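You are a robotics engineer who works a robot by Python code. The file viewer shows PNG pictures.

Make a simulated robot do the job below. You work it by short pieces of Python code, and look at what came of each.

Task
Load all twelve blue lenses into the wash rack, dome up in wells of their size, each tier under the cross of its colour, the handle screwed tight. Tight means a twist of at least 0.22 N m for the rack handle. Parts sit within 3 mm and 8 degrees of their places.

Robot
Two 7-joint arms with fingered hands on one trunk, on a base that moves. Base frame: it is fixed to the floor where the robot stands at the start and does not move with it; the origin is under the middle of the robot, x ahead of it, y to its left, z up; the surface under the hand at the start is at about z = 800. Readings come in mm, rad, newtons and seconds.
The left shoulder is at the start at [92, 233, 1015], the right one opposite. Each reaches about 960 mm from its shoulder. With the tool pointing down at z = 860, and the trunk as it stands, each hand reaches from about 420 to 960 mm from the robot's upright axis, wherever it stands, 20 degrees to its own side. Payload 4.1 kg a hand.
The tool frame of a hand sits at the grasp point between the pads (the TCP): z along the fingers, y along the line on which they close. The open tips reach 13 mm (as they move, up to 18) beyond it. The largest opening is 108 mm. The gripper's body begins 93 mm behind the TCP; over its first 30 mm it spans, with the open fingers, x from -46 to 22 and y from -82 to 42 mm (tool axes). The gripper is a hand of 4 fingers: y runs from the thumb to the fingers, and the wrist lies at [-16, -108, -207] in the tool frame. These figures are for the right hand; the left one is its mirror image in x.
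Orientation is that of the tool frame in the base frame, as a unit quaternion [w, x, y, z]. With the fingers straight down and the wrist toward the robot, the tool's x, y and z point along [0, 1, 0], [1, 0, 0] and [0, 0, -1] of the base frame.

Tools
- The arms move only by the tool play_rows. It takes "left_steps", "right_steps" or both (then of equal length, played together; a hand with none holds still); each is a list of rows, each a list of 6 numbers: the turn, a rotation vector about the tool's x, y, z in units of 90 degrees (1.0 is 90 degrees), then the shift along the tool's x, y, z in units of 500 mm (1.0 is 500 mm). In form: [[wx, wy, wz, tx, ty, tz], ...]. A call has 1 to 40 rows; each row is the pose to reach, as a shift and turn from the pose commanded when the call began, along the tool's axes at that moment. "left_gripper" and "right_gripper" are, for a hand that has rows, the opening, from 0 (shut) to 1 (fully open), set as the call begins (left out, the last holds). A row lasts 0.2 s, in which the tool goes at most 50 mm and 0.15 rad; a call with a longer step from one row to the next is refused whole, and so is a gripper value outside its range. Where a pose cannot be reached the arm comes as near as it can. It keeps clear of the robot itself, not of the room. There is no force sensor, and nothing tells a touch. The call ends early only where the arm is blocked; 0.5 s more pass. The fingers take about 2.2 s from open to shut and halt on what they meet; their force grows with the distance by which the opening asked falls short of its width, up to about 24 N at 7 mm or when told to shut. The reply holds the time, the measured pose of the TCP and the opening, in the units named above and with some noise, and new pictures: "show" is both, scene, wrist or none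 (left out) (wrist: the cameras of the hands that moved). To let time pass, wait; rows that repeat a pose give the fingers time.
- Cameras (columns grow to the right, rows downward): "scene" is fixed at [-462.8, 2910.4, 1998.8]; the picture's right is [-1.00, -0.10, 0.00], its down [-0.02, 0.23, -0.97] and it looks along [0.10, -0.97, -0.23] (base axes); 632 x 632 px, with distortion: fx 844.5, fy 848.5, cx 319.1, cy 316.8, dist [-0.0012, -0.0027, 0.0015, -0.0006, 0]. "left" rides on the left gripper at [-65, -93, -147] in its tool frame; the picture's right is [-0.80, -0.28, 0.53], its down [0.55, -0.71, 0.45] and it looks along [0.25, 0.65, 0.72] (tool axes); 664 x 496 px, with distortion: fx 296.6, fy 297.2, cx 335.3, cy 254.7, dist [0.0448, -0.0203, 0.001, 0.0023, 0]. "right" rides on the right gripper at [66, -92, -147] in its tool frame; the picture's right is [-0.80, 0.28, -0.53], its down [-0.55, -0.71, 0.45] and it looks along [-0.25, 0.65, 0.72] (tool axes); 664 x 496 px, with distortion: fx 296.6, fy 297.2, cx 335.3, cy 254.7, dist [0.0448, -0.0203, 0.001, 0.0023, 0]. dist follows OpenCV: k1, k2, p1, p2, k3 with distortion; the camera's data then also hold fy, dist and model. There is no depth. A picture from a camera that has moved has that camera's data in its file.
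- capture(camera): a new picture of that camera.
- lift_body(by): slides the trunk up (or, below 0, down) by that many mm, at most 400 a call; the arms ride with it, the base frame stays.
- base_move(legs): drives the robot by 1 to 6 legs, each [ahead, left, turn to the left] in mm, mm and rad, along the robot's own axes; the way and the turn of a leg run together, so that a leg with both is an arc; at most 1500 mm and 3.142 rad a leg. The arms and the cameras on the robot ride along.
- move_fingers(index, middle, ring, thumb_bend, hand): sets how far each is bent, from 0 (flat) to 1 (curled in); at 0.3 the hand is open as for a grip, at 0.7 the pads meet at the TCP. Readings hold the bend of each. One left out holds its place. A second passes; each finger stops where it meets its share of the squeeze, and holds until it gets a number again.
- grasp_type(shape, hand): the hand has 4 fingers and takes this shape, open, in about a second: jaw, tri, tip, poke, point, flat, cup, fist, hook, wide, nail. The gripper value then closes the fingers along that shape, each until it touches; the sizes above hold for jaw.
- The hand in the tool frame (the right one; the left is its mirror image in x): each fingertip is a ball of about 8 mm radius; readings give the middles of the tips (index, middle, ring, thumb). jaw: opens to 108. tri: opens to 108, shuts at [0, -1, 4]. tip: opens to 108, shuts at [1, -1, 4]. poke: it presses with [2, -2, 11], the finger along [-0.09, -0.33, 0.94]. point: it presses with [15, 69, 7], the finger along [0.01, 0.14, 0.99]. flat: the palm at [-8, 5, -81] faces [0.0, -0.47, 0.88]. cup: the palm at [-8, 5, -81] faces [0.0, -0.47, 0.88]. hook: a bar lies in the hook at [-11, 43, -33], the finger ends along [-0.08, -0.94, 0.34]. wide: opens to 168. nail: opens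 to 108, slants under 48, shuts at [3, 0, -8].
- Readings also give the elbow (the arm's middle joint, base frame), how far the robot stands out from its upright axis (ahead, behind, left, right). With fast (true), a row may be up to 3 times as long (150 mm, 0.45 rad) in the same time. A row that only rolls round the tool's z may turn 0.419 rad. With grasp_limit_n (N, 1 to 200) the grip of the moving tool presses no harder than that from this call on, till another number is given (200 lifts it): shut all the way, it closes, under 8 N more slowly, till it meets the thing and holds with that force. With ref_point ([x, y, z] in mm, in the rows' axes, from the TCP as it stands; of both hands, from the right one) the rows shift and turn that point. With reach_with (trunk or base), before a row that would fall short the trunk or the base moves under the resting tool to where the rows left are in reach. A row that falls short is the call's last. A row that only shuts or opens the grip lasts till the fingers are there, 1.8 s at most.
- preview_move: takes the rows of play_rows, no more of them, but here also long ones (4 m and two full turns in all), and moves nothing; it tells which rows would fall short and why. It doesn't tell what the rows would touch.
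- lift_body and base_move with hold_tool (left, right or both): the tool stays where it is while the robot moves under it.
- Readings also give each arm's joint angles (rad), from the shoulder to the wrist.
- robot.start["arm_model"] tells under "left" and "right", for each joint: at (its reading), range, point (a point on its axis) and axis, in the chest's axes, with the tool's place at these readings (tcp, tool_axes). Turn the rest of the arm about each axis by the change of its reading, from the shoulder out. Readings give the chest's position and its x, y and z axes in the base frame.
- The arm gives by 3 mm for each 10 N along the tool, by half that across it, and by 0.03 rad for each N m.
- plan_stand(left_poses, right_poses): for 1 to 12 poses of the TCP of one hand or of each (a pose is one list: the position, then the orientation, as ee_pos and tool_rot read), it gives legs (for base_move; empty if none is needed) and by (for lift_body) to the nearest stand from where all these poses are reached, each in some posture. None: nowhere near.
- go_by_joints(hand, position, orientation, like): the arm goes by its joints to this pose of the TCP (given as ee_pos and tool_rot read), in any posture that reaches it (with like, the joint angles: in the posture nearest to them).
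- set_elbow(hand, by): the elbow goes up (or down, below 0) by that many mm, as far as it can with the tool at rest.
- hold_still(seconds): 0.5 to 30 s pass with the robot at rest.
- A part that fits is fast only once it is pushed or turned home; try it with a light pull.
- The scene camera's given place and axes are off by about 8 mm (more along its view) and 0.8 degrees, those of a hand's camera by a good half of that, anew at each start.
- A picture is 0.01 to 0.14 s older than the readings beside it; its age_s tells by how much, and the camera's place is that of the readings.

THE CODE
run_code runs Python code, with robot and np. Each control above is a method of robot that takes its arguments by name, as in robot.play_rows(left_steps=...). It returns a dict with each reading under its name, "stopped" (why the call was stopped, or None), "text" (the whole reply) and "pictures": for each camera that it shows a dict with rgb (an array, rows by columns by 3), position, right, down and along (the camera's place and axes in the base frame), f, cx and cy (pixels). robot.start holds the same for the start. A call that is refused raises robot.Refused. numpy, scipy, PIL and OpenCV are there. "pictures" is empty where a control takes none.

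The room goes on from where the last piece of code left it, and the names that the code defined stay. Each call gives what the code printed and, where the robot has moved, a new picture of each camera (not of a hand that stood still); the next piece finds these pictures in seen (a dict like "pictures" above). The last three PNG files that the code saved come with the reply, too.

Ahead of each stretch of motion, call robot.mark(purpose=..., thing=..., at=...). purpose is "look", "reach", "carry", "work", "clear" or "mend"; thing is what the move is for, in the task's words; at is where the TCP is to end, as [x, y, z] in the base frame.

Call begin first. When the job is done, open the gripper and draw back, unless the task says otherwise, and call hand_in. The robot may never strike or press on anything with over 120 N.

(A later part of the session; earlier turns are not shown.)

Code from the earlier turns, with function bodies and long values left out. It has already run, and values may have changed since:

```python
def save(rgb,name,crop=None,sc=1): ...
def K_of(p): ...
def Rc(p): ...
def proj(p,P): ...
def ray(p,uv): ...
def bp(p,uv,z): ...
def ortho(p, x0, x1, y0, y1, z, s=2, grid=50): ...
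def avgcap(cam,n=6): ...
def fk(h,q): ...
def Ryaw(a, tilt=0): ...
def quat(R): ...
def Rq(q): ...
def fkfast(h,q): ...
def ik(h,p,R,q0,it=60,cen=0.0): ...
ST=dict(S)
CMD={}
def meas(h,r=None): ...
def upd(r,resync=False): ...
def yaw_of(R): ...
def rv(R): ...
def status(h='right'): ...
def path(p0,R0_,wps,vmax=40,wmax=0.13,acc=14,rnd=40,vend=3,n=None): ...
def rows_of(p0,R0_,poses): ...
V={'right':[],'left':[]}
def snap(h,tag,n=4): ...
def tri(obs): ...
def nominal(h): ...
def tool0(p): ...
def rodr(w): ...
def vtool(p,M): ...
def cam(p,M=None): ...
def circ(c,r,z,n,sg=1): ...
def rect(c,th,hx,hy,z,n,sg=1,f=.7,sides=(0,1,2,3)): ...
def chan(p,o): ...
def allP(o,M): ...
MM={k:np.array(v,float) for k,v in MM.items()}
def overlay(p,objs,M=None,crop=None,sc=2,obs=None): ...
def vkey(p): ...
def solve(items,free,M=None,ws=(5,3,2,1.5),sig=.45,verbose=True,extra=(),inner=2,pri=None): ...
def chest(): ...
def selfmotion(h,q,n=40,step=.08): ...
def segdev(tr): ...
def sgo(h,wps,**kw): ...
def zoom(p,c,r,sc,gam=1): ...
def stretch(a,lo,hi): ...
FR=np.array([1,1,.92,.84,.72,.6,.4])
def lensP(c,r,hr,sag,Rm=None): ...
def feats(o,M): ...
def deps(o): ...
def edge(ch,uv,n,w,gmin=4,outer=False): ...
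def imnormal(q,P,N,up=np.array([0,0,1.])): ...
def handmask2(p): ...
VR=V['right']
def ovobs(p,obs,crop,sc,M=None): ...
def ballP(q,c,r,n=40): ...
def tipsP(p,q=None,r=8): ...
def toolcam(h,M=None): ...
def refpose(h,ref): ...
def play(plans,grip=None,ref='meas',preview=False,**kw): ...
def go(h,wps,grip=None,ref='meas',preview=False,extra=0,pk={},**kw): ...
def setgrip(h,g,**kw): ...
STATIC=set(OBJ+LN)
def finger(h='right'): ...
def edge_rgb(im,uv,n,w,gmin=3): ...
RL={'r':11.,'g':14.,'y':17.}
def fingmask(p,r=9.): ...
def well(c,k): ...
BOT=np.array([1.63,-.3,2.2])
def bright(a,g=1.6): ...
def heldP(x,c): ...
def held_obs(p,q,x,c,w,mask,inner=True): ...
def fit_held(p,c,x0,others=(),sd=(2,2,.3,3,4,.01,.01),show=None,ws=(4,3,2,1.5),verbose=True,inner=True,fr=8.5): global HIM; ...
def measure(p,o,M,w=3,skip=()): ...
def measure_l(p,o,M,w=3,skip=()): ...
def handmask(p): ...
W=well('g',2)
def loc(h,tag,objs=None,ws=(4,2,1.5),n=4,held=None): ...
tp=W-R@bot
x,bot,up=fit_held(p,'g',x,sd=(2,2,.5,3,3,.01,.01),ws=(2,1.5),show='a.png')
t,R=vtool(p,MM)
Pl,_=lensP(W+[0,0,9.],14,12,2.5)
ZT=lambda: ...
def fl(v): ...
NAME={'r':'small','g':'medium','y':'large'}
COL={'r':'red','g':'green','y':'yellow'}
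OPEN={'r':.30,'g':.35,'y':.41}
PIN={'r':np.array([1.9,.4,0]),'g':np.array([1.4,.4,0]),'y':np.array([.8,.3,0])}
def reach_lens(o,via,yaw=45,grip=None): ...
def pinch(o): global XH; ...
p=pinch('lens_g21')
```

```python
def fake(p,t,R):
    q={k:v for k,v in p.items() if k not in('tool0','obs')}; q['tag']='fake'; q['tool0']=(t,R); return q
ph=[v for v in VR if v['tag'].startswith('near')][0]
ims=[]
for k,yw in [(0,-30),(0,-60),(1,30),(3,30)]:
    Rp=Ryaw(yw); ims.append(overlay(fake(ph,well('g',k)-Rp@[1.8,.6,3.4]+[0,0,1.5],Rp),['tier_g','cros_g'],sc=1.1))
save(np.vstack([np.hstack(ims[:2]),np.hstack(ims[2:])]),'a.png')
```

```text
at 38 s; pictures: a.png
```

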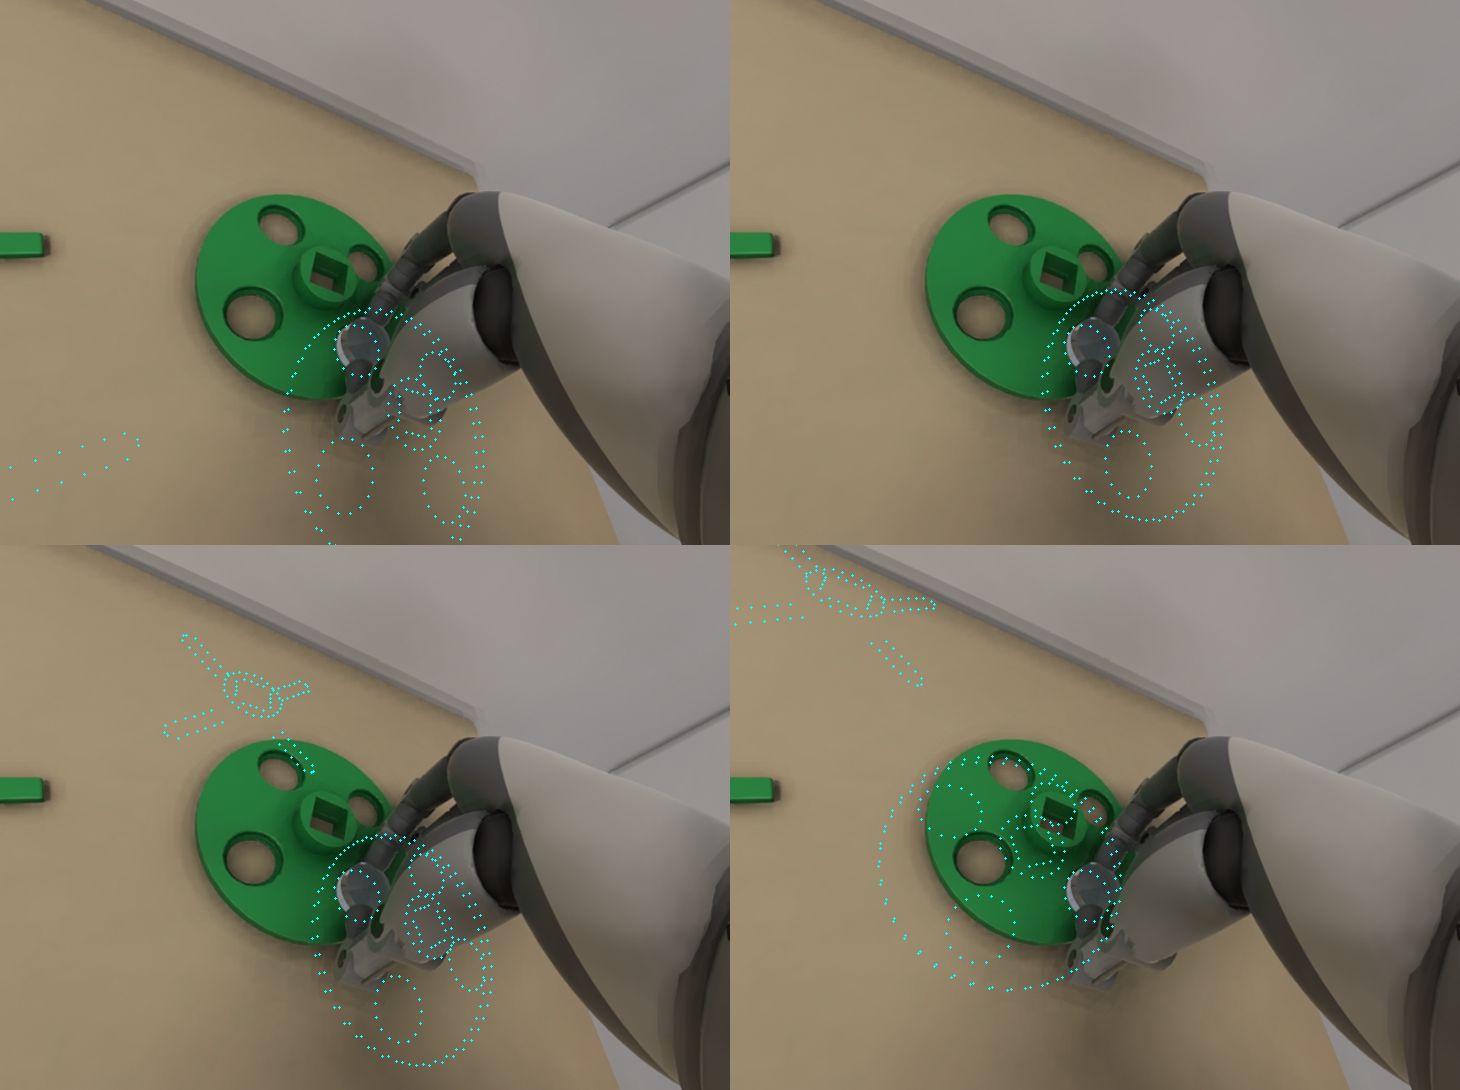

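```python
FILLED={'g':{2},'r':set(),'y':set()}
def loc(h,tag,objs=None,ws=(4,2,1.5),n=4,held=None,free=()):
    p=snap(h,tag+'_%d'%len(V[h]),n); p['held']=held
    it=[(p,o,tuple('well%d'%k for k in FILLED[o[5]]) if o.startswith('tier') else ()) for o in (objs or STATIC)]
    pri={o:(MM[o].copy(),[.6,.6,.6,.01][:len(MM[o])]) for o in free}
    ob=solve(it,['views']+list(free),ws=ws,verbose=0,pri=pri); p['obs']=ob; p['items']=it; t,R=vtool(p,MM)
    print(tag,'vis',np.round(t,2),'yaw %.2f'%yaw_of(R),'z',np.round(R[:2,2],4),'d',np.round(MM[vkey(p)],1),'n',sum(len(o[2]) for o in ob),'vis-cmd',np.round(t-CMD[h][0],2),*[np.round(MM[o]-pri[o][0],2) for o in free]); return p
def carry_lens(c,k,yaw,via):
    global XH,BOT
    Rp=Ryaw(yaw); W=well(c,k); x0=np.array([PIN[c][0]+.3,.6,XH[2],0,0,12,0]); tp=W-Rp@(x0[:3]+[0,0,12]); pc,Rc_=CMD['right']
    robot.mark(purpose='carry',thing=NAME[c]+' blue lens to the %s tier'%COL[c],at=fl(tp))
    sgo('right',[(pc+[0,0,55],Rc_)]+via+[(tp+[0,0,65],Rp),(tp+[0,0,3.2],Rp)],ref='cmd',pk=dict(rnd=45,vend=2,acc=12,vmax=42)); finger()
    p=loc('right','near',held=RL[c],free=['tier_'+c]); W=well(c,k)
    XH,BOT,up=fit_held(p,c,x0,sd=(2,2,.25,3,4,.01,.01),ws=(3,2,1.5)); t,R=vtool(p,MM)
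    print('lens bottom - well',np.round(t+R@BOT-W,2),'elbow',ST['right_elbow'])
    save(np.hstack([HIM,bright(ovobs(p,p['obs'],(150,156,490,496),2),1.3)]),'a.png'); return p
def insert(c,k,depth=1.9):
    p=VR[-1]; t,R=vtool(p,MM); W=well(c,k); tp=W-R@BOT
    play({'right':[(tp+[0,0,1.2],R),(tp+[0,0,-.3],R),(tp+[0,0,-depth],R)]},ref='vis'); finger()
    p=loc('right','in',held=RL[c],free=['tier_'+c]); W=well(c,k); t,R=vtool(p,MM)
    x,bot,up=fit_top(p,c,XH); e=t+R@bot-W; tilt=np.degrees(np.arccos((R@up)[2])); print('lens bottom - well',np.round(e,2),'tilt %.1f'%tilt,'shift in pinch',np.round(x-XH,2)[:5])
    save(np.hstack([HIM,bright(overlay(p,[circ(W,RL[c]+.7,W[2],72)[0]],crop=(288,272,373,357),sc=8),1.4)]),'b.png')
    return e[2]<-1.0 and np.linalg.norm(e[:2])<1.2 and tilt<3.5
_ho=held_obs
def fit_top(p,c,x0,sd=(2,2,.25,3,4,.01,.01),ws=(2,1.5)):
    global held_obs
    def ho(*a,**k):
        d=_ho(*a,**k); return d[d[:,0]%len(FR)!=0]
    held_obs=ho
    try: return fit_held(p,c,x0,sd=sd,ws=ws)
    finally: held_obs=_ho
def release(c,k):
    robot.mark(purpose='clear',thing=NAME[c]+' blue lens',at=fl(CMD['right'][0]+[0,0,50]))
    setgrip('right',OPEN[c]); FILLED[c].add(k)
    p=loc('right','rel',held=RL[c],free=['tier_'+c]); W=well(c,k); t,R=vtool(p,MM)
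    x0=np.r_[R.T@(W+[0,0,8.7]-t),0,0,12,0]; x,bot,up=fit_top(p,c,x0,sd=(.5,.5,2,4,4,.01,.01),ws=(3,2,1.5))
    print('seated: rim top - well',np.round(t+R@x[:3]-W,2),'tilt %.1f'%np.degrees(np.arccos((R@up)[2])))
    save(np.hstack([HIM,bright(overlay(p,[circ(W,RL[c]+.7,W[2],72)[0]],crop=(288,272,373,357),sc=8),1.4)]),'c.png')
p=carry_lens('g',0,-30,[([640,-260,890],Ryaw(10))])
```

```text
tips [[2.2, 18.8, -7.3], [-10.2, -2.5, -64.6], [-28.0, -4.9, -70.9], [0.2, -18.8, -8.9]] w 23.2 bend [0.7, 1.0, 1.0, 0.3]
near vis [ 789.56 -476.68  813.02] yaw -30.02 z [-0.001  -0.0005] d [ 0.1  0.2 -0.2 -0.  -0.   0.1] n 62 vis-cmd [ 1.53  0.75 -0.9 ] [-0.33  0.65 -0.46]
held [ 1.7   0.97 -8.   -0.61  0.43 12.    0.  ] +- [0.1  0.17 0.24 0.67 0.53 0.01 0.01] n [46] rms 0.15 bottom [1.79 1.1  4.  ] mid [ 1.2  0.  -8.1]
lens bottom - well [2.16 0.22 2.39] elbow [349.5, -507.9, 1027.9]
at 42 s; pictures: scene, right, a.png
```

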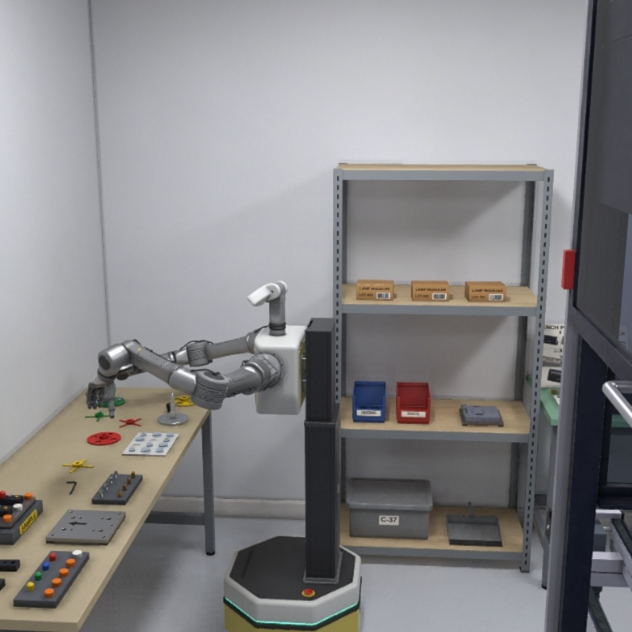

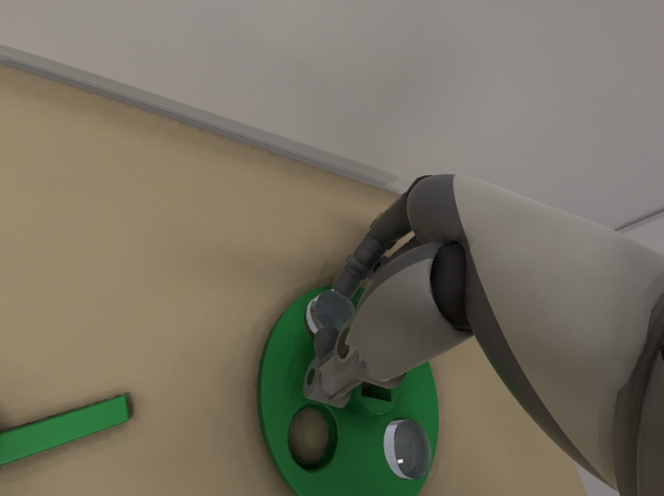

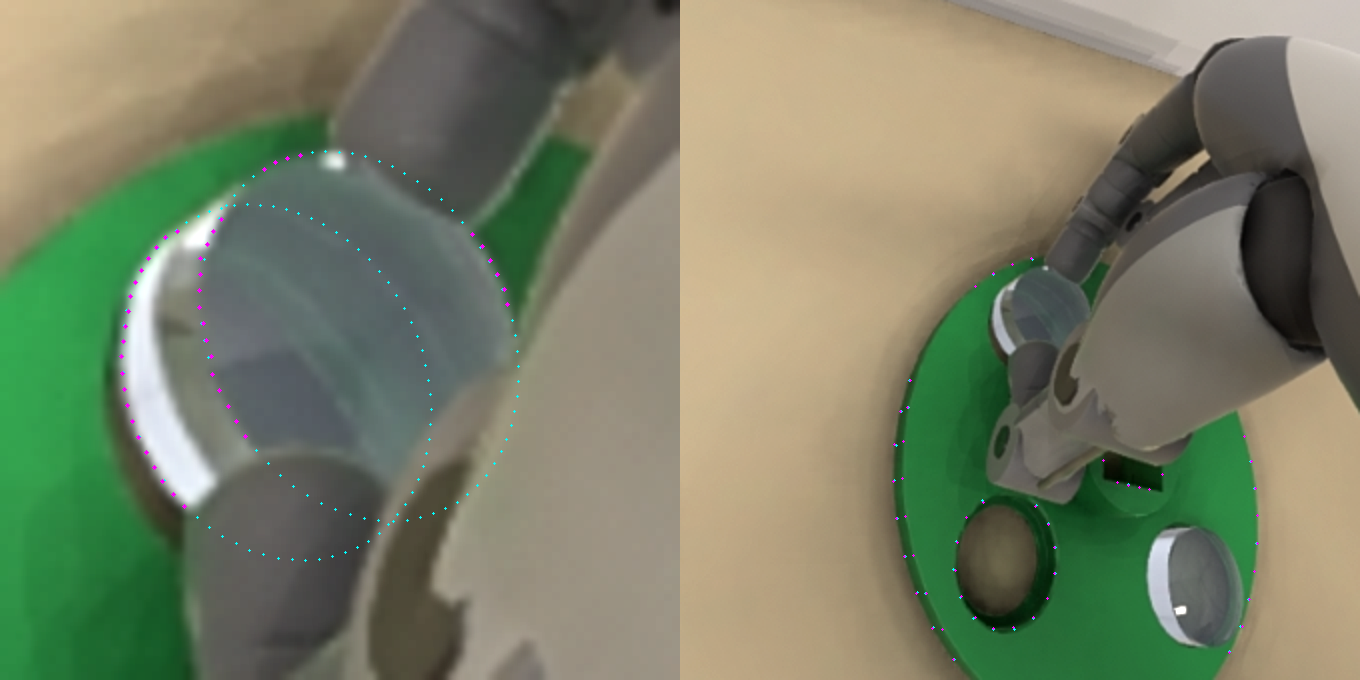

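```python
ok=insert('g',0); print(ok)
if ok: release('g',0)
```

```text
tips [[2.2, 18.8, -7.3], [-10.2, -2.5, -64.6], [-28.0, -4.9, -70.9], [0.3, -18.8, -8.4]] w 23.2 bend [0.7, 1.0, 1.0, 0.3]
in vis [ 786.75 -477.34  809.29] yaw -30.00 z [-0.0013 -0.0019] d [ 0.   0.3 -0.3 -0.  -0.1 -0.1] n 51 vis-cmd [ 0.88  0.31 -0.32] [ 0.07 -0.59  0.65]
held [ 1.6   1.19 -8.    0.61  0.32 12.    0.  ] +- [0.12 0.2  0.25 0.92 1.02 0.01 0.01] n [25] rms 0.19 bottom [1.67 1.07 4.  ] mid [ 1.2  0.  -7.8]
lens bottom - well [-0.57 -0.36 -1.33] tilt 0.6 shift in pinch [-0.1   0.22  0.    1.22 -0.11]
True
rel vis [ 786.79 -477.48  809.13] yaw -30.00 z [-0.0013 -0.0018] d [ 0.1  0.1 -0.3  0.  -0.2 -0.1] n 43 vis-cmd [ 0.91  0.17 -0.49] [ 0.11 -0.12  0.1 ]
held [ 1.8   1.01 -4.63 -0.48 -0.18 12.   -0.  ] +- [0.22 0.37 0.58 0.57 0.6  0.01 0.01] n [49] rms 0.17 bottom [1.76 1.11 7.37] mid [-0.1 -0.8 -7.6]
seated: rim top - well [-0.58 -0.28  7.14] tilt 0.6
at 45 s; pictures: scene, right, b.png, c.png
```

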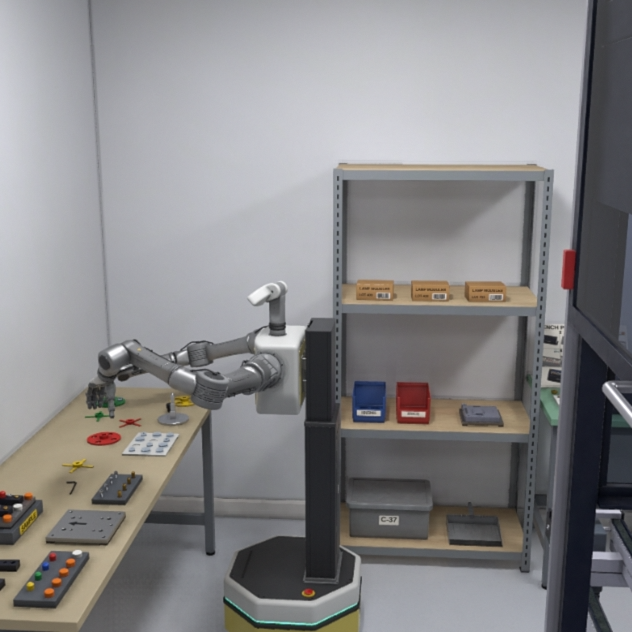

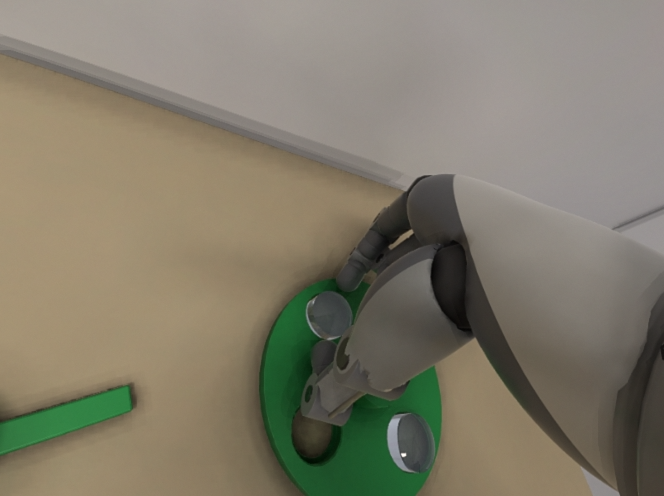

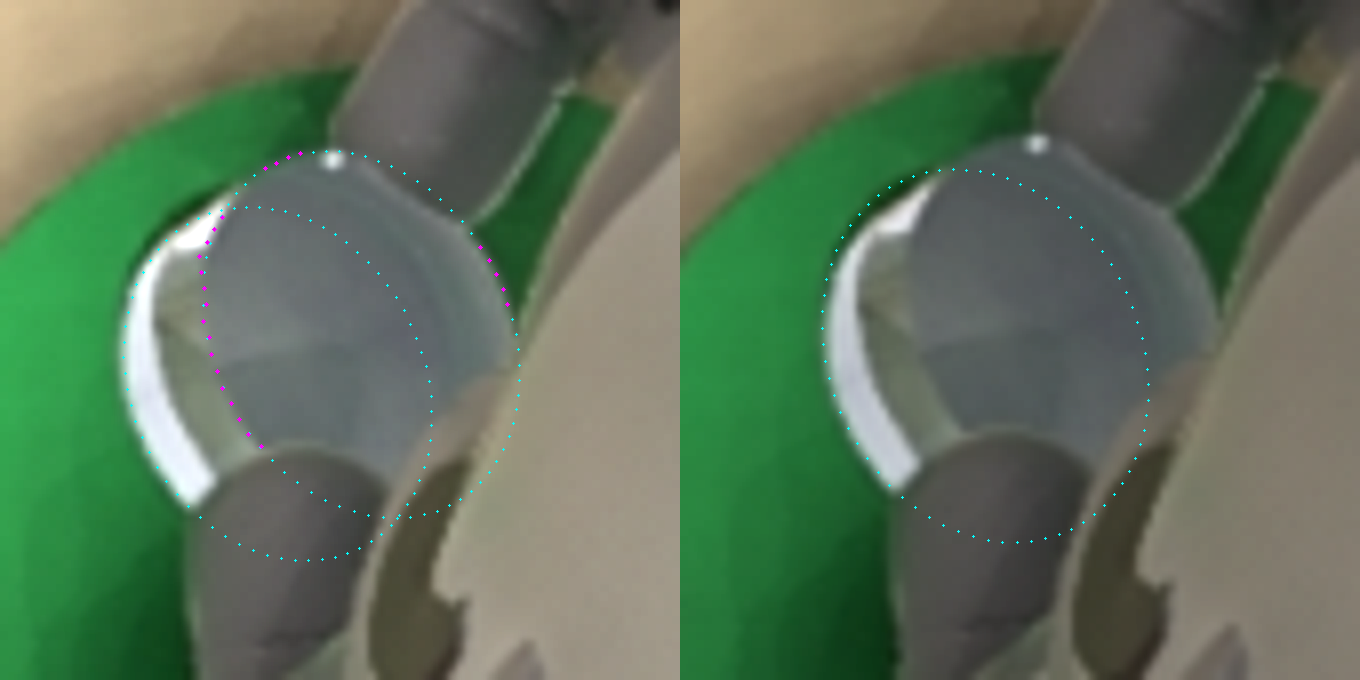

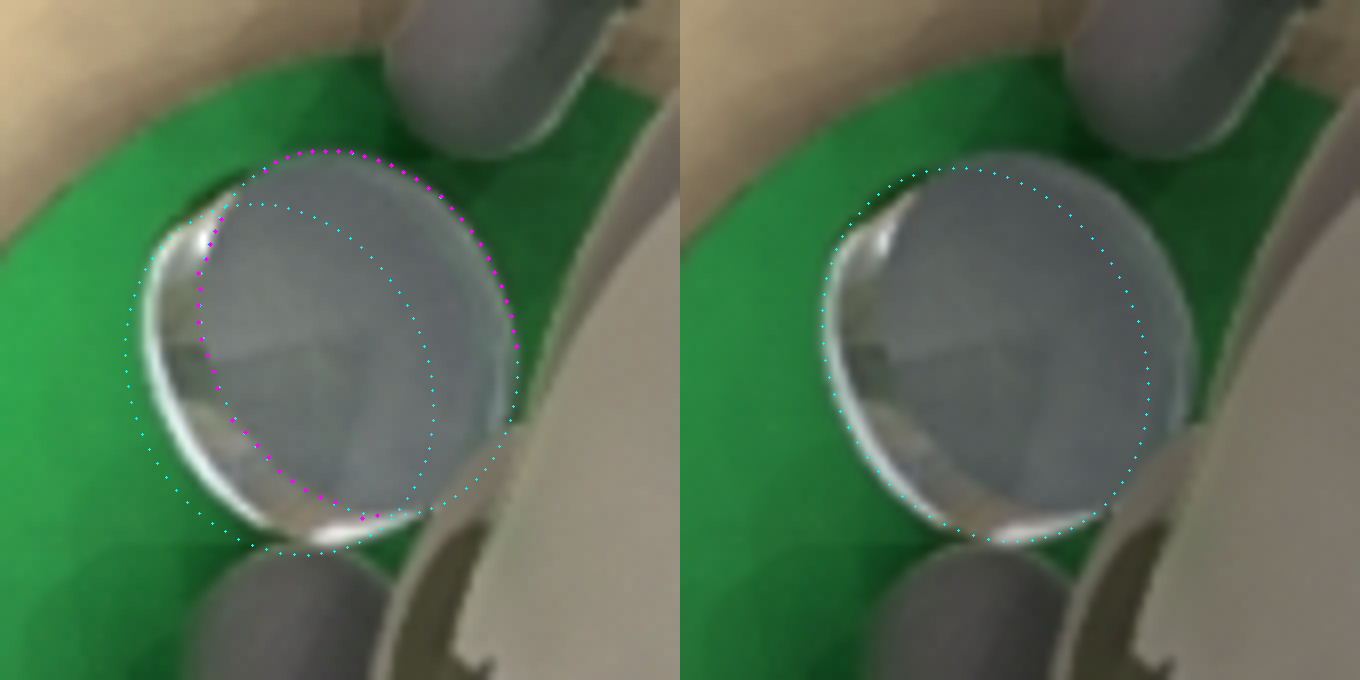

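```python
def loc(h,tag,objs=None,ws=(4,2,1.5),n=4,held=None,free=(),sd=(.3,.3,.2,.01)):
    p=snap(h,tag+'_%d'%len(V[h]),n); p['held']=held
    it=[(p,o,tuple('well%d'%k for k in FILLED[o[5]]) if o.startswith('tier') else ()) for o in (objs or STATIC)]
    pri={o:(MM[o].copy(),list(sd)[:len(MM[o])]) for o in free}
    ob=solve(it,['views']+list(free),ws=ws,verbose=0,pri=pri); p['obs']=ob; p['items']=it; t,R=vtool(p,MM)
    print(tag,'vis',np.round(t,2),'yaw %.2f'%yaw_of(R),'z',np.round(R[:2,2],4),'d',np.round(MM[vkey(p)],1),'n',sum(len(o[2]) for o in ob),'vis-cmd',np.round(t-CMD[h][0],2),*[np.round(MM[o]-pri[o][0],2) for o in free]); return p
def reach_lens(o,via,yaw=45,grip=None):
    c=o[5]; Rg=Ryaw(yaw); tg=np.array([*MM[o][:2],ZT()+1.1])-Rg@PIN[c]; pc,Rc_=CMD['right']
    robot.mark(purpose='reach',thing=NAME[c]+' blue lens',at=fl(tg))
    sgo('right',[(pc+[0,0,55],Rc_)]+via+[(tg+[0,0,60],Rg),(tg+[0,0,.7],Rg)],ref='cmd',grip=grip,pk=dict(rnd=45,vend=2,acc=14,vmax=45))
    p=loc('right','pre'); t,R=vtool(p,MM); e=R.T@(tg-t); print('err tool',np.round(e,2),'elbow',ST['right_elbow'],np.round(ST['right_joint angles'],2))
    if np.linalg.norm(e[:2])>4 or abs(e[2])>4.5: raise RuntimeError('off')
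    if abs(e[0])>1.3 or abs(e[1])>1.8 or e[2]>.8:
        play({'right':[(tg,R)]},ref='vis'); p=loc('right','pre2'); t,R=vtool(p,MM); print('err tool',np.round(R.T@(tg-t),2))
    return p
def fetch(o,k,yawp,via1,via2,yaw=45,grip=None):
    c=o[5]; reach_lens(o,via1,yaw,grip); p=pinch(o); w=ST['right_grip_width']
    if not 2*RL[c]-7.5<w<2*RL[c]+4: save(overlay(p,tipsP(p),crop=(270,230,410,400),sc=6),'a.png'); raise RuntimeError('odd pinch %.1f'%w)
    return carry_lens(c,k,yawp,via2)
p=fetch('lens_g03',1,28,[([620,-260,890],Ryaw(10))],[([610,-250,890],Ryaw(36))])
```

```text
pre vis [ 386.2  -116.07  808.54] yaw 45.22 z [ 0.0015 -0.0021] d [-0.2 -0.1 -0.1  0.   0.1 -0.1] n 299 vis-cmd [-0.83 -0.47 -0.13]
err tool [-0.26  0.92  0.57] elbow [302.2, -537.4, 944.8] [ 0.92  0.59 -1.26  2.3   0.52 -1.38  0.99]
tips [[2.3, 19.3, -7.8], [-8.3, -3.7, -56.9], [-26.7, -6.7, -65.4], [-0.1, -20.1, -9.5]] w 22.8 bend [0.7, 0.97, 0.98, 0.3]
pinch vis [ 386.3  -115.95  808.56] yaw 45.19 z [ 0.0019 -0.0025] d [-0.2 -0.  -0.1  0.   0.6 -0.3] n 290 vis-cmd [-0.73 -0.35 -0.12]
expected in hand [ 1.11  1.16 -7.39  0.    0.   12.    0.  ]
tips [[2.4, 18.6, -7.1], [-8.6, -2.2, -64.0], [-26.6, -4.5, -70.6], [-0.1, -20.1, -9.5]] w 22.2 bend [0.71, 1.0, 1.0, 0.29]
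near vis [ 730.46 -461.39  816.11] yaw 27.98 z [-0.0039 -0.002 ] d [-0.5  1.  -0.5  0.9  0.2  0.4] n 104 vis-cmd [-0.92  1.54  1.68] [-0.24  0.43  0.11]
held [ 1.46 -0.45 -7.37 -2.    0.14 12.   -0.  ] +- [0.1  0.17 0.23 0.84 0.53 0.01 0.01] n [44] rms 0.18 bottom [ 1.49 -0.03  4.62] mid [ 1.2 -0.8 -8.3]
lens bottom - well [-1.08  0.66  4.87] elbow [305.2, -605.0, 1040.0]
at 55 s; pictures: scene, right, a.png
```

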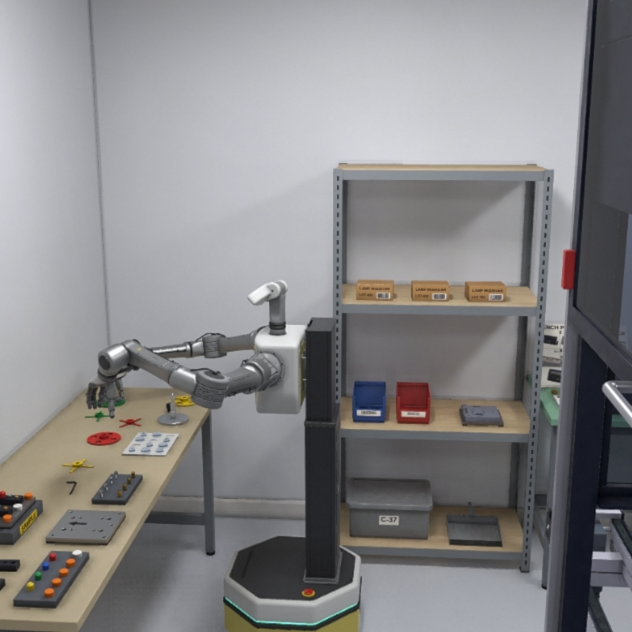

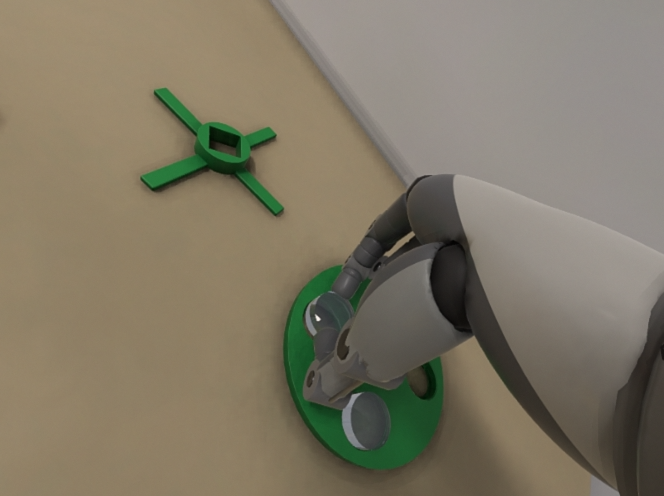

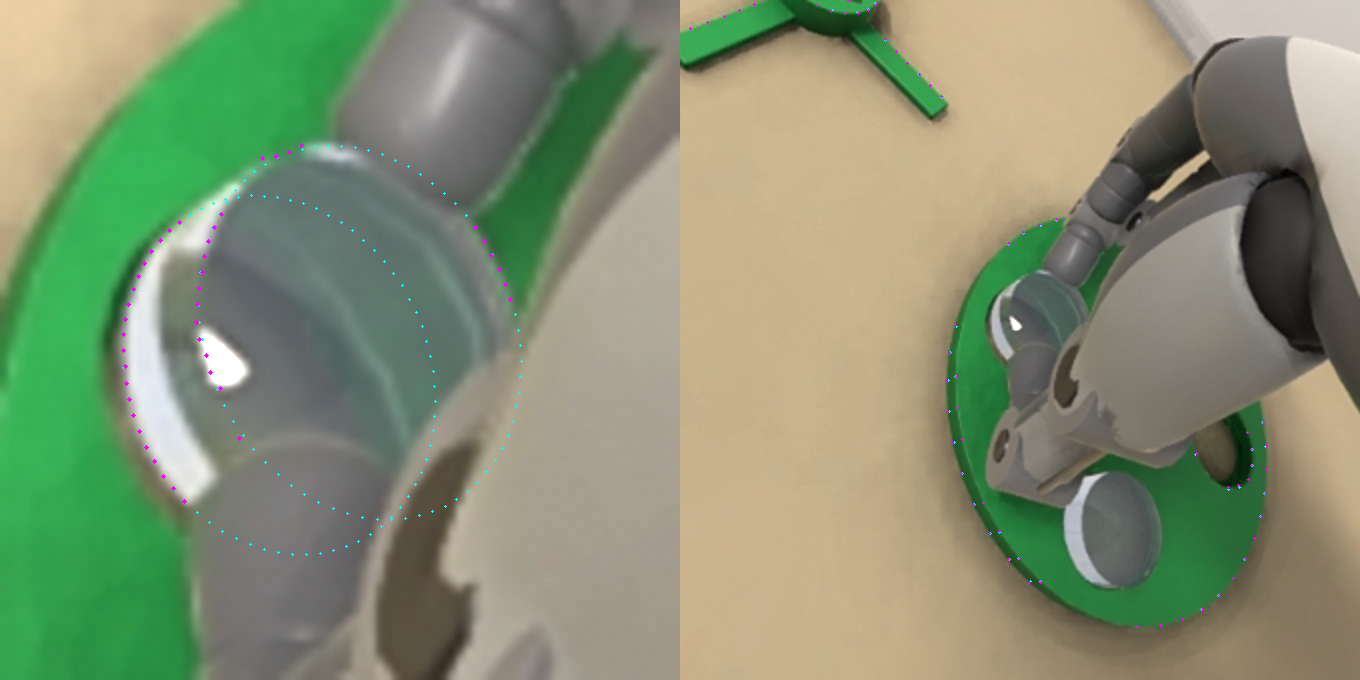

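```python
ok=insert('g',1,2.3); print(ok)
if ok: release('g',1)
```

```text
tips [[2.4, 18.6, -7.1], [-8.6, -2.2, -64.0], [-26.6, -4.5, -70.6], [-0.1, -20.1, -9.5]] w 22.3 bend [0.71, 1.0, 1.0, 0.29]
in vis [ 732.56 -462.48  808.18] yaw 27.88 z [-0.0022 -0.0017] d [ 0.1  1.   0.6  1.5 -0.1 -0.1] n 106 vis-cmd [0.08 1.1  0.91] [0.12 0.15 0.15]
held [ 1.46 -0.41 -7.37 -2.21  0.1  12.   -0.  ] +- [0.13 0.21 0.25 1.11 1.14 0.01 0.01] n [23] rms 0.15 bottom [1.48 0.05 4.62] mid [ 1.2 -0.8 -8.3]
lens bottom - well [ 1.08 -0.49 -3.07] tilt 2.1 shift in pinch [-0.    0.03  0.   -0.22 -0.05]
True
rel vis [ 732.21 -462.59  807.7 ] yaw 27.90 z [-0.0025 -0.0018] d [ 0.2  1.1  0.5  1.4 -0.  -0.1] n 101 vis-cmd [-0.28  0.99  0.44] [0.04 0.09 0.15]
held [ 1.9  -0.52 -6.89  0.41 -1.91 12.   -0.  ] +- [0.23 0.38 0.6  0.58 0.68 0.01 0.01] n [47] rms 0.21 bottom [ 1.5  -0.61  5.11] mid [-1.   1.  -8.4]
seated: rim top - well [ 0.1  -0.51  7.97] tilt 2.0
at 57 s; pictures: scene, right, b.png, c.png
```

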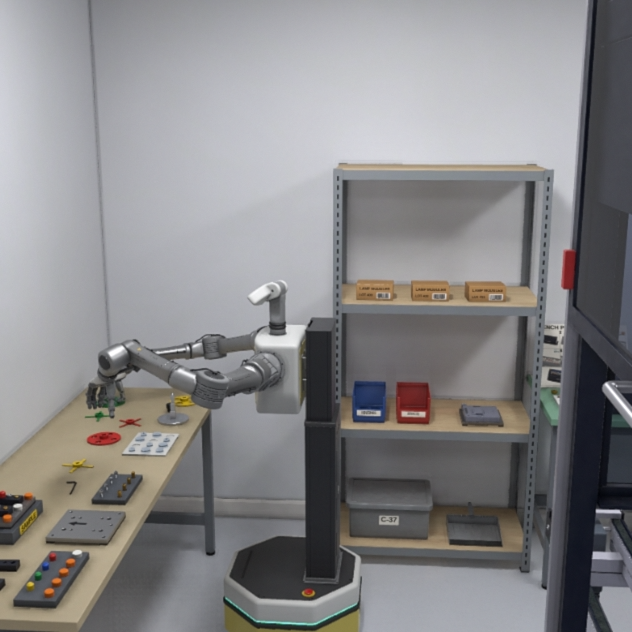

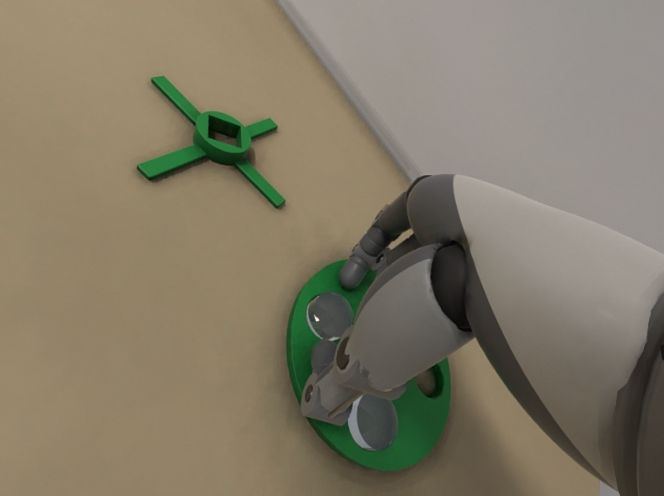

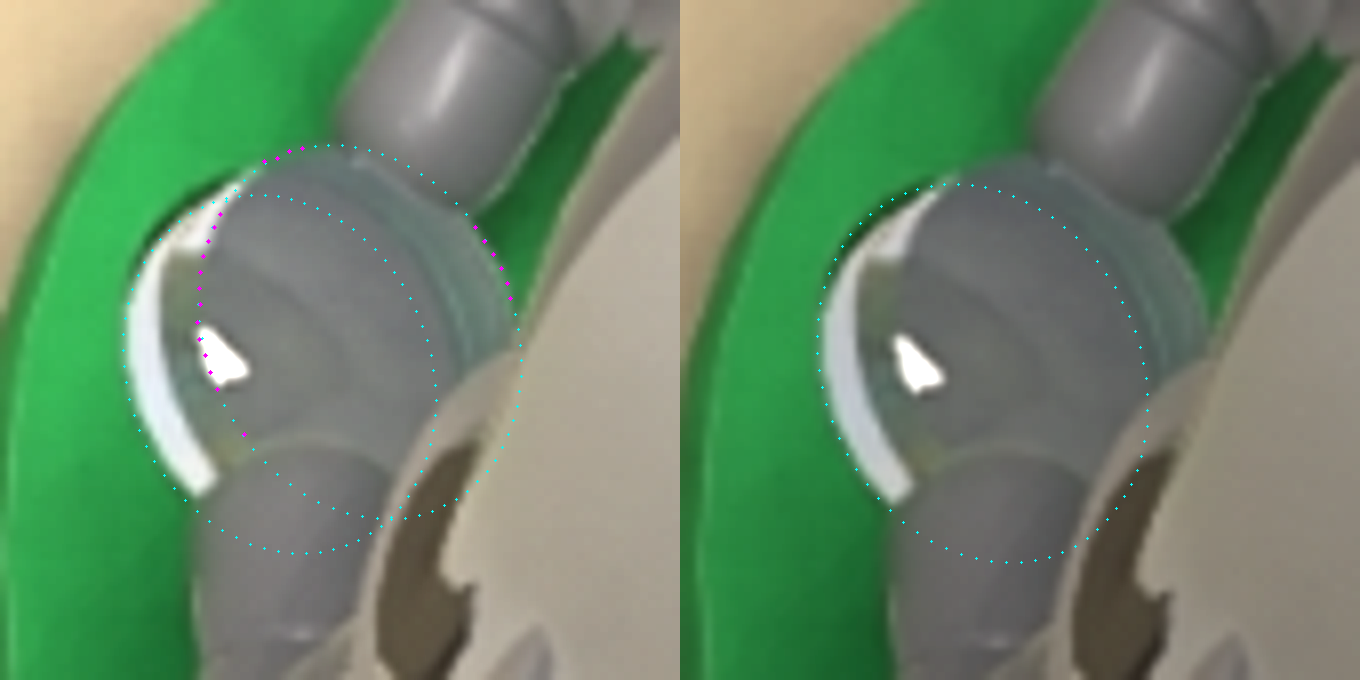

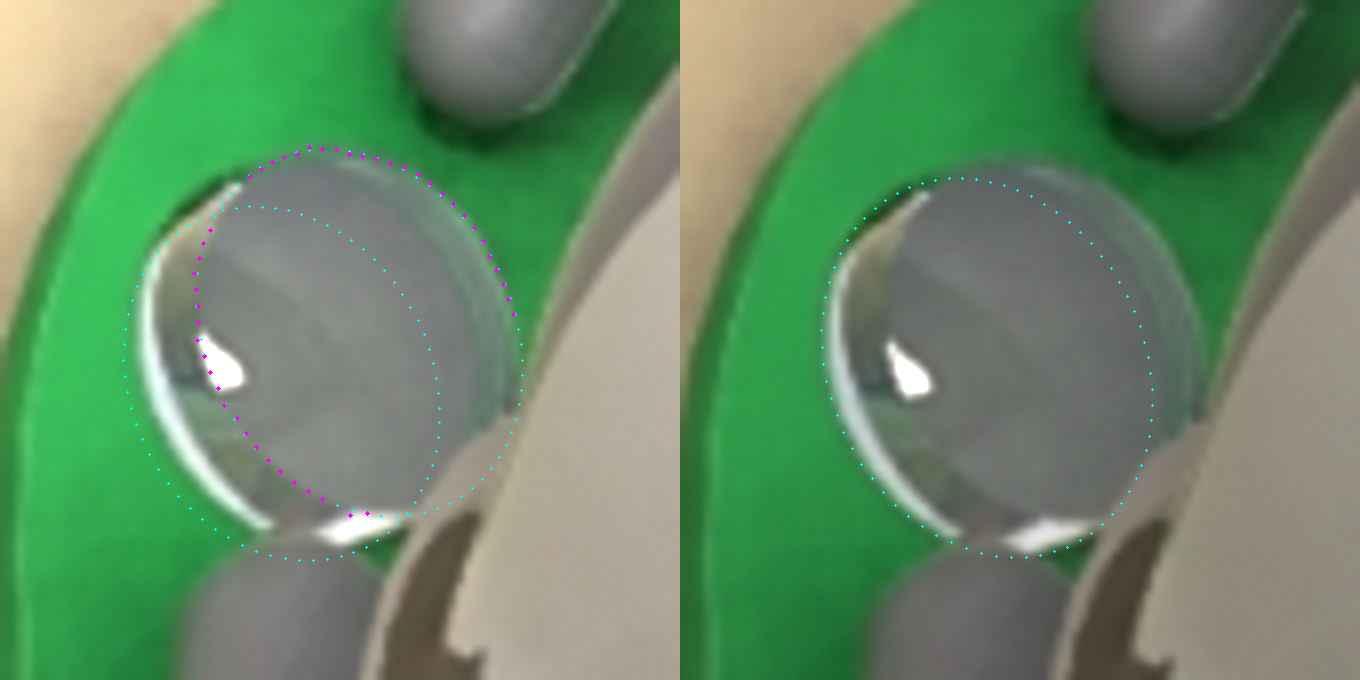

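```python
pc,Rc_=CMD['right']
sgo('right',[(pc+[0,0,55],Rc_),([690,-400,885],Ryaw(30))],ref='cmd',pk=dict(rnd=45,vend=4,acc=14,vmax=45))
p=loc('right','up'); save(bright(p['rgb'],1.2),'c.png',(200,250,560,496),3)
upd(robot.set_elbow(hand='right',by=75)); status(); print(ST['right_elbow'])
def reach_lens(o,via,yaw=45,grip=None,up=55):
    c=o[5]; Rg=Ryaw(yaw); tg=np.array([*MM[o][:2],ZT()+1.1])-Rg@PIN[c]; pc,Rc_=CMD['right']
    robot.mark(purpose='reach',thing=NAME[c]+' blue lens',at=fl(tg))
    sgo('right',([(pc+[0,0,up],Rc_)] if up else [])+via+[(tg+[0,0,60],Rg),(tg+[0,0,.7],Rg)],ref='cmd',grip=grip,pk=dict(rnd=45,vend=2,acc=14,vmax=45))
    p=loc('right','pre'); t,R=vtool(p,MM); e=R.T@(tg-t); print('err tool',np.round(e,2),'elbow',ST['right_elbow'],np.round(ST['right_joint angles'],2))
    if np.linalg.norm(e[:2])>4 or abs(e[2])>4.5: raise RuntimeError('off')
    if abs(e[0])>1.3 or abs(e[1])>1.8 or e[2]>.8:
        play({'right':[(tg,R)]},ref='vis'); p=loc('right','pre2'); t,R=vtool(p,MM); print('err tool',np.round(R.T@(tg-t),2))
    return p
def fetch(o,k,yawp,via1,via2,yaw=45,grip=None,up=55):
    c=o[5]; reach_lens(o,via1,yaw,grip,up); p=pinch(o); w=ST['right_grip_width']
    if not 2*RL[c]-7.5<w<2*RL[c]+4: save(overlay(p,tipsP(p),crop=(270,230,410,400),sc=6),'a.png'); raise RuntimeError('odd pinch %.1f'%w)
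    return carry_lens(c,k,yawp,via2)
assert np.linalg.norm(meas('right')[0]-CMD['right'][0])<3.2
p=fetch('lens_g00',3,22,[([600,-240,890],Ryaw(36))],[([610,-240,890],Ryaw(34))],up=0)
```

```text
up vis [ 690.26 -399.12  884.9 ] yaw 30.13 z [ 0.0039 -0.0016] d [-0.5  0.7 -0.4  1.1  0.2  1.2] n 234 vis-cmd [ 0.26  0.88 -0.1 ]
right t 60.3 pos [ 691.1 -400.1  885.4] yaw 30.1 z-axis [ 0.002 -0.004 -1.   ] meas-cmd [ 1.1 -0.1  0.4] [-0.004 -0.002  0.002] grip 37.4 q [ 1.3   1.01 -1.33  1.54  1.35 -0.79  0.36]
[301.9, -629.7, 1134.2]
pre vis [383.52  40.23 808.62] yaw 44.75 z [-0.0024 -0.0028] d [-0.   0.3 -0.5 -0.  -0.1  0.5] n 110 vis-cmd [-1.86 -0.22 -0.06]
err tool [-1.15  1.47  0.64] elbow [366.6, -383.1, 1026.4] [ 1.29  0.28 -1.52  1.99  0.58 -1.26  1.33]
tips [[1.8, 18.4, -8.9], [-7.8, -4.0, -56.9], [-27.1, -8.7, -65.0], [0.0, -19.8, -9.2]] w 23.3 bend [0.7, 0.97, 0.98, 0.3]
pinch vis [383.31  40.01 808.37] yaw 44.74 z [-0.0031 -0.0027] d [ 0.6  0.  -0.4 -0.1  0.1  0.5] n 107 vis-cmd [-2.06 -0.44 -0.3 ]
expected in hand [ 0.27  2.14 -7.58  0.    0.   12.    0.  ]
tips [[3.3, 19.1, -8.3], [-9.0, -1.9, -64.5], [-27.5, -3.8, -70.5], [0.0, -19.8, -9.2]] w 23.6 bend [0.7, 1.0, 1.0, 0.3]
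near vis [ 774.9  -533.86  813.8 ] yaw 22.11 z [ 0.0033 -0.0033] d [ 0.1  1.8 -0.6  0.5  0.1  0.1] n 104 vis-cmd [ 0.47  1.29 -0.44] [ 0.01 -0.18 -0.  ]
held [ 0.94  0.85 -7.58 -1.24  1.33 12.   -0.  ] +- [0.1  0.17 0.24 0.68 0.52 0.01 0.01] n [47] rms 0.23 bottom [1.22 1.11 4.42] mid [ 1.6 -0.3 -8.8]
lens bottom - well [1.14 1.2  2.76] elbow [336.8, -562.1, 1082.0]
at 71 s; pictures: scene, right, c.png, a.png
```

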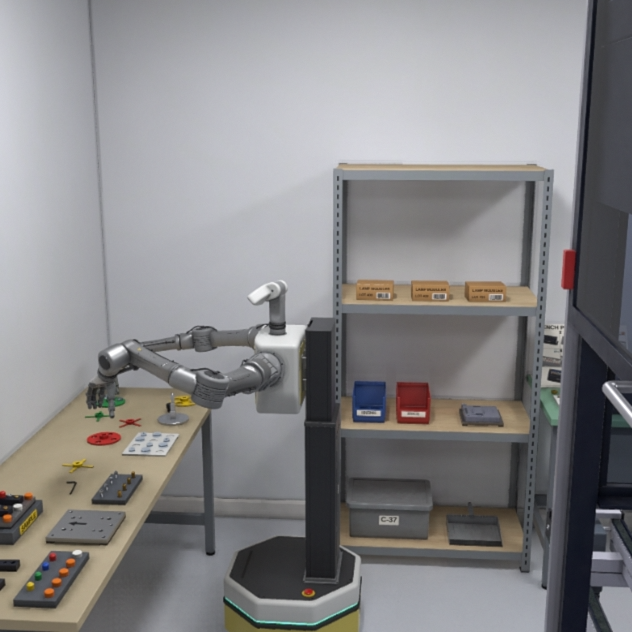

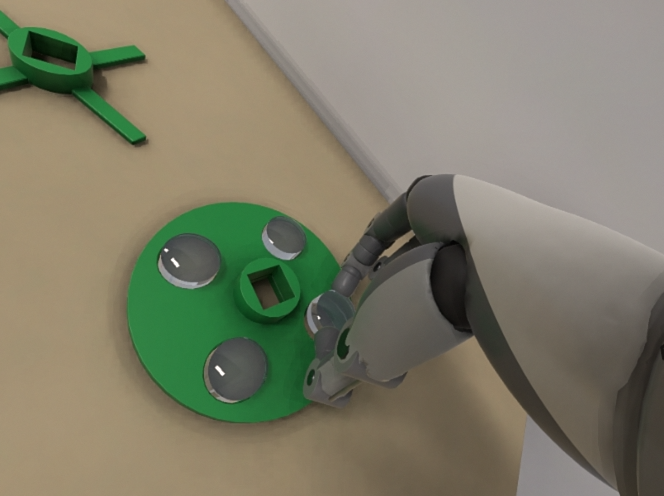

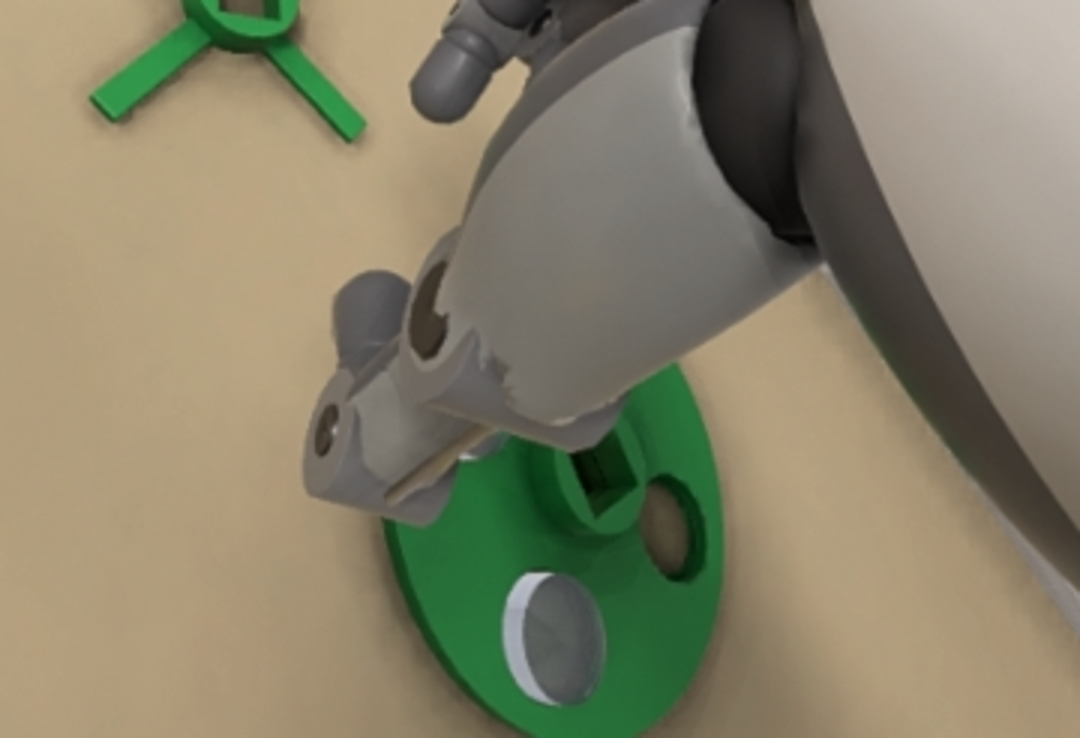

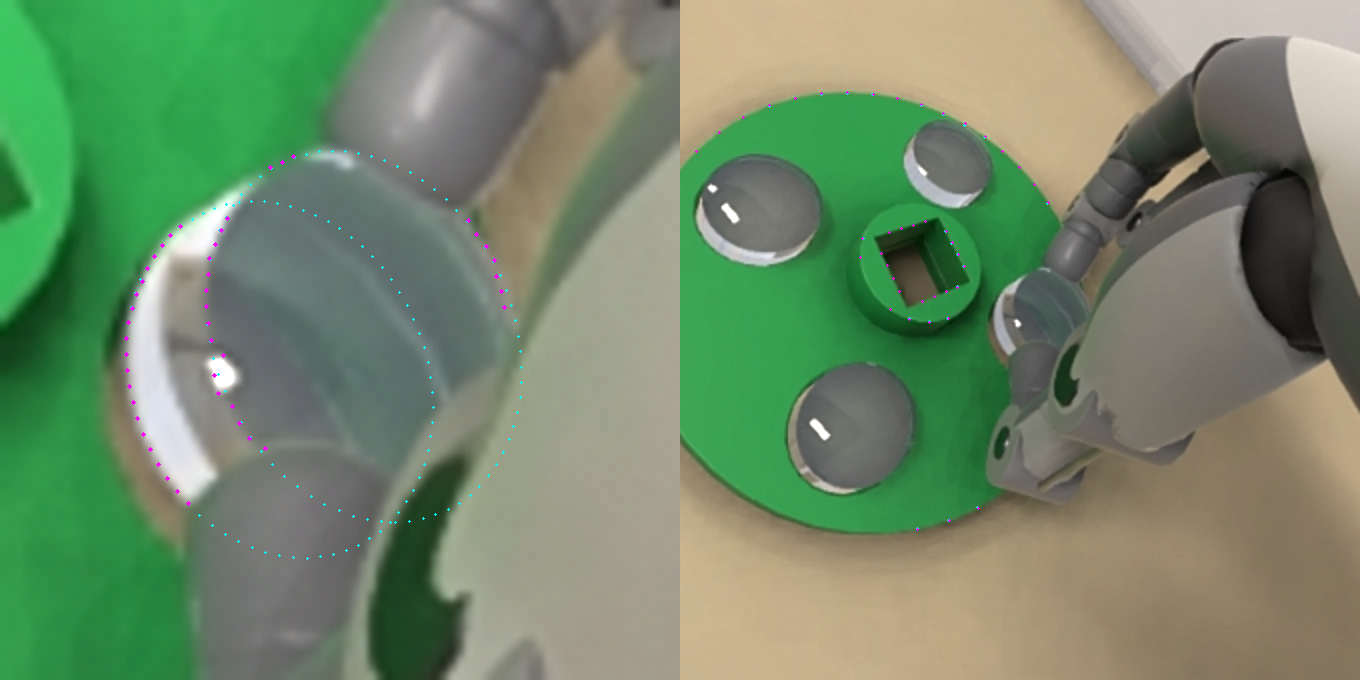

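```python
ok=insert('g',3,2.3); print(ok)
if ok: release('g',3)
```

```text
tips [[3.3, 19.1, -8.3], [-9.0, -1.9, -64.5], [-27.5, -3.8, -70.5], [0.0, -19.8, -9.2]] w 23.8 bend [0.71, 1.0, 1.0, 0.3]
in vis [ 774.79 -534.58  808.91] yaw 22.12 z [ 0.0032 -0.0035] d [-0.1  1.6  0.2  1.4  0.1  0.1] n 100 vis-cmd [ 1.53  1.74 -0.27] [ 0.11  0.2  -0.  ]
held [ 0.97  0.85 -7.57 -2.35  1.27 12.   -0.  ] +- [0.14 0.2  0.25 0.94 1.13 0.01 0.01] n [25] rms 0.23 bottom [1.23 1.34 4.42] mid [ 1.6 -0.3 -8.8]
lens bottom - well [ 1.13  0.38 -2.13] tilt 2.6 shift in pinch [ 0.03 -0.01  0.   -1.11 -0.06]
True
rel vis [ 774.93 -534.33  808.9 ] yaw 22.12 z [ 0.0032 -0.0039] d [-0.1  1.6  0.2  1.2  0.   0.2] n 100 vis-cmd [ 1.66  1.99 -0.28] [0.04 0.05 0.  ]
held [ 0.83 -0.21 -5.8  -0.36 -0.02 12.   -0.  ] +- [0.24 0.39 0.61 0.6  0.7  0.01 0.01] n [47] rms 0.27 bottom [ 0.82 -0.14  6.2 ] mid [-0.1 -0.6 -8.7]
seated: rim top - well [-0.09 -0.35  8.08] tilt 0.5
at 74 s; pictures: scene, right, b.png, c.png
```

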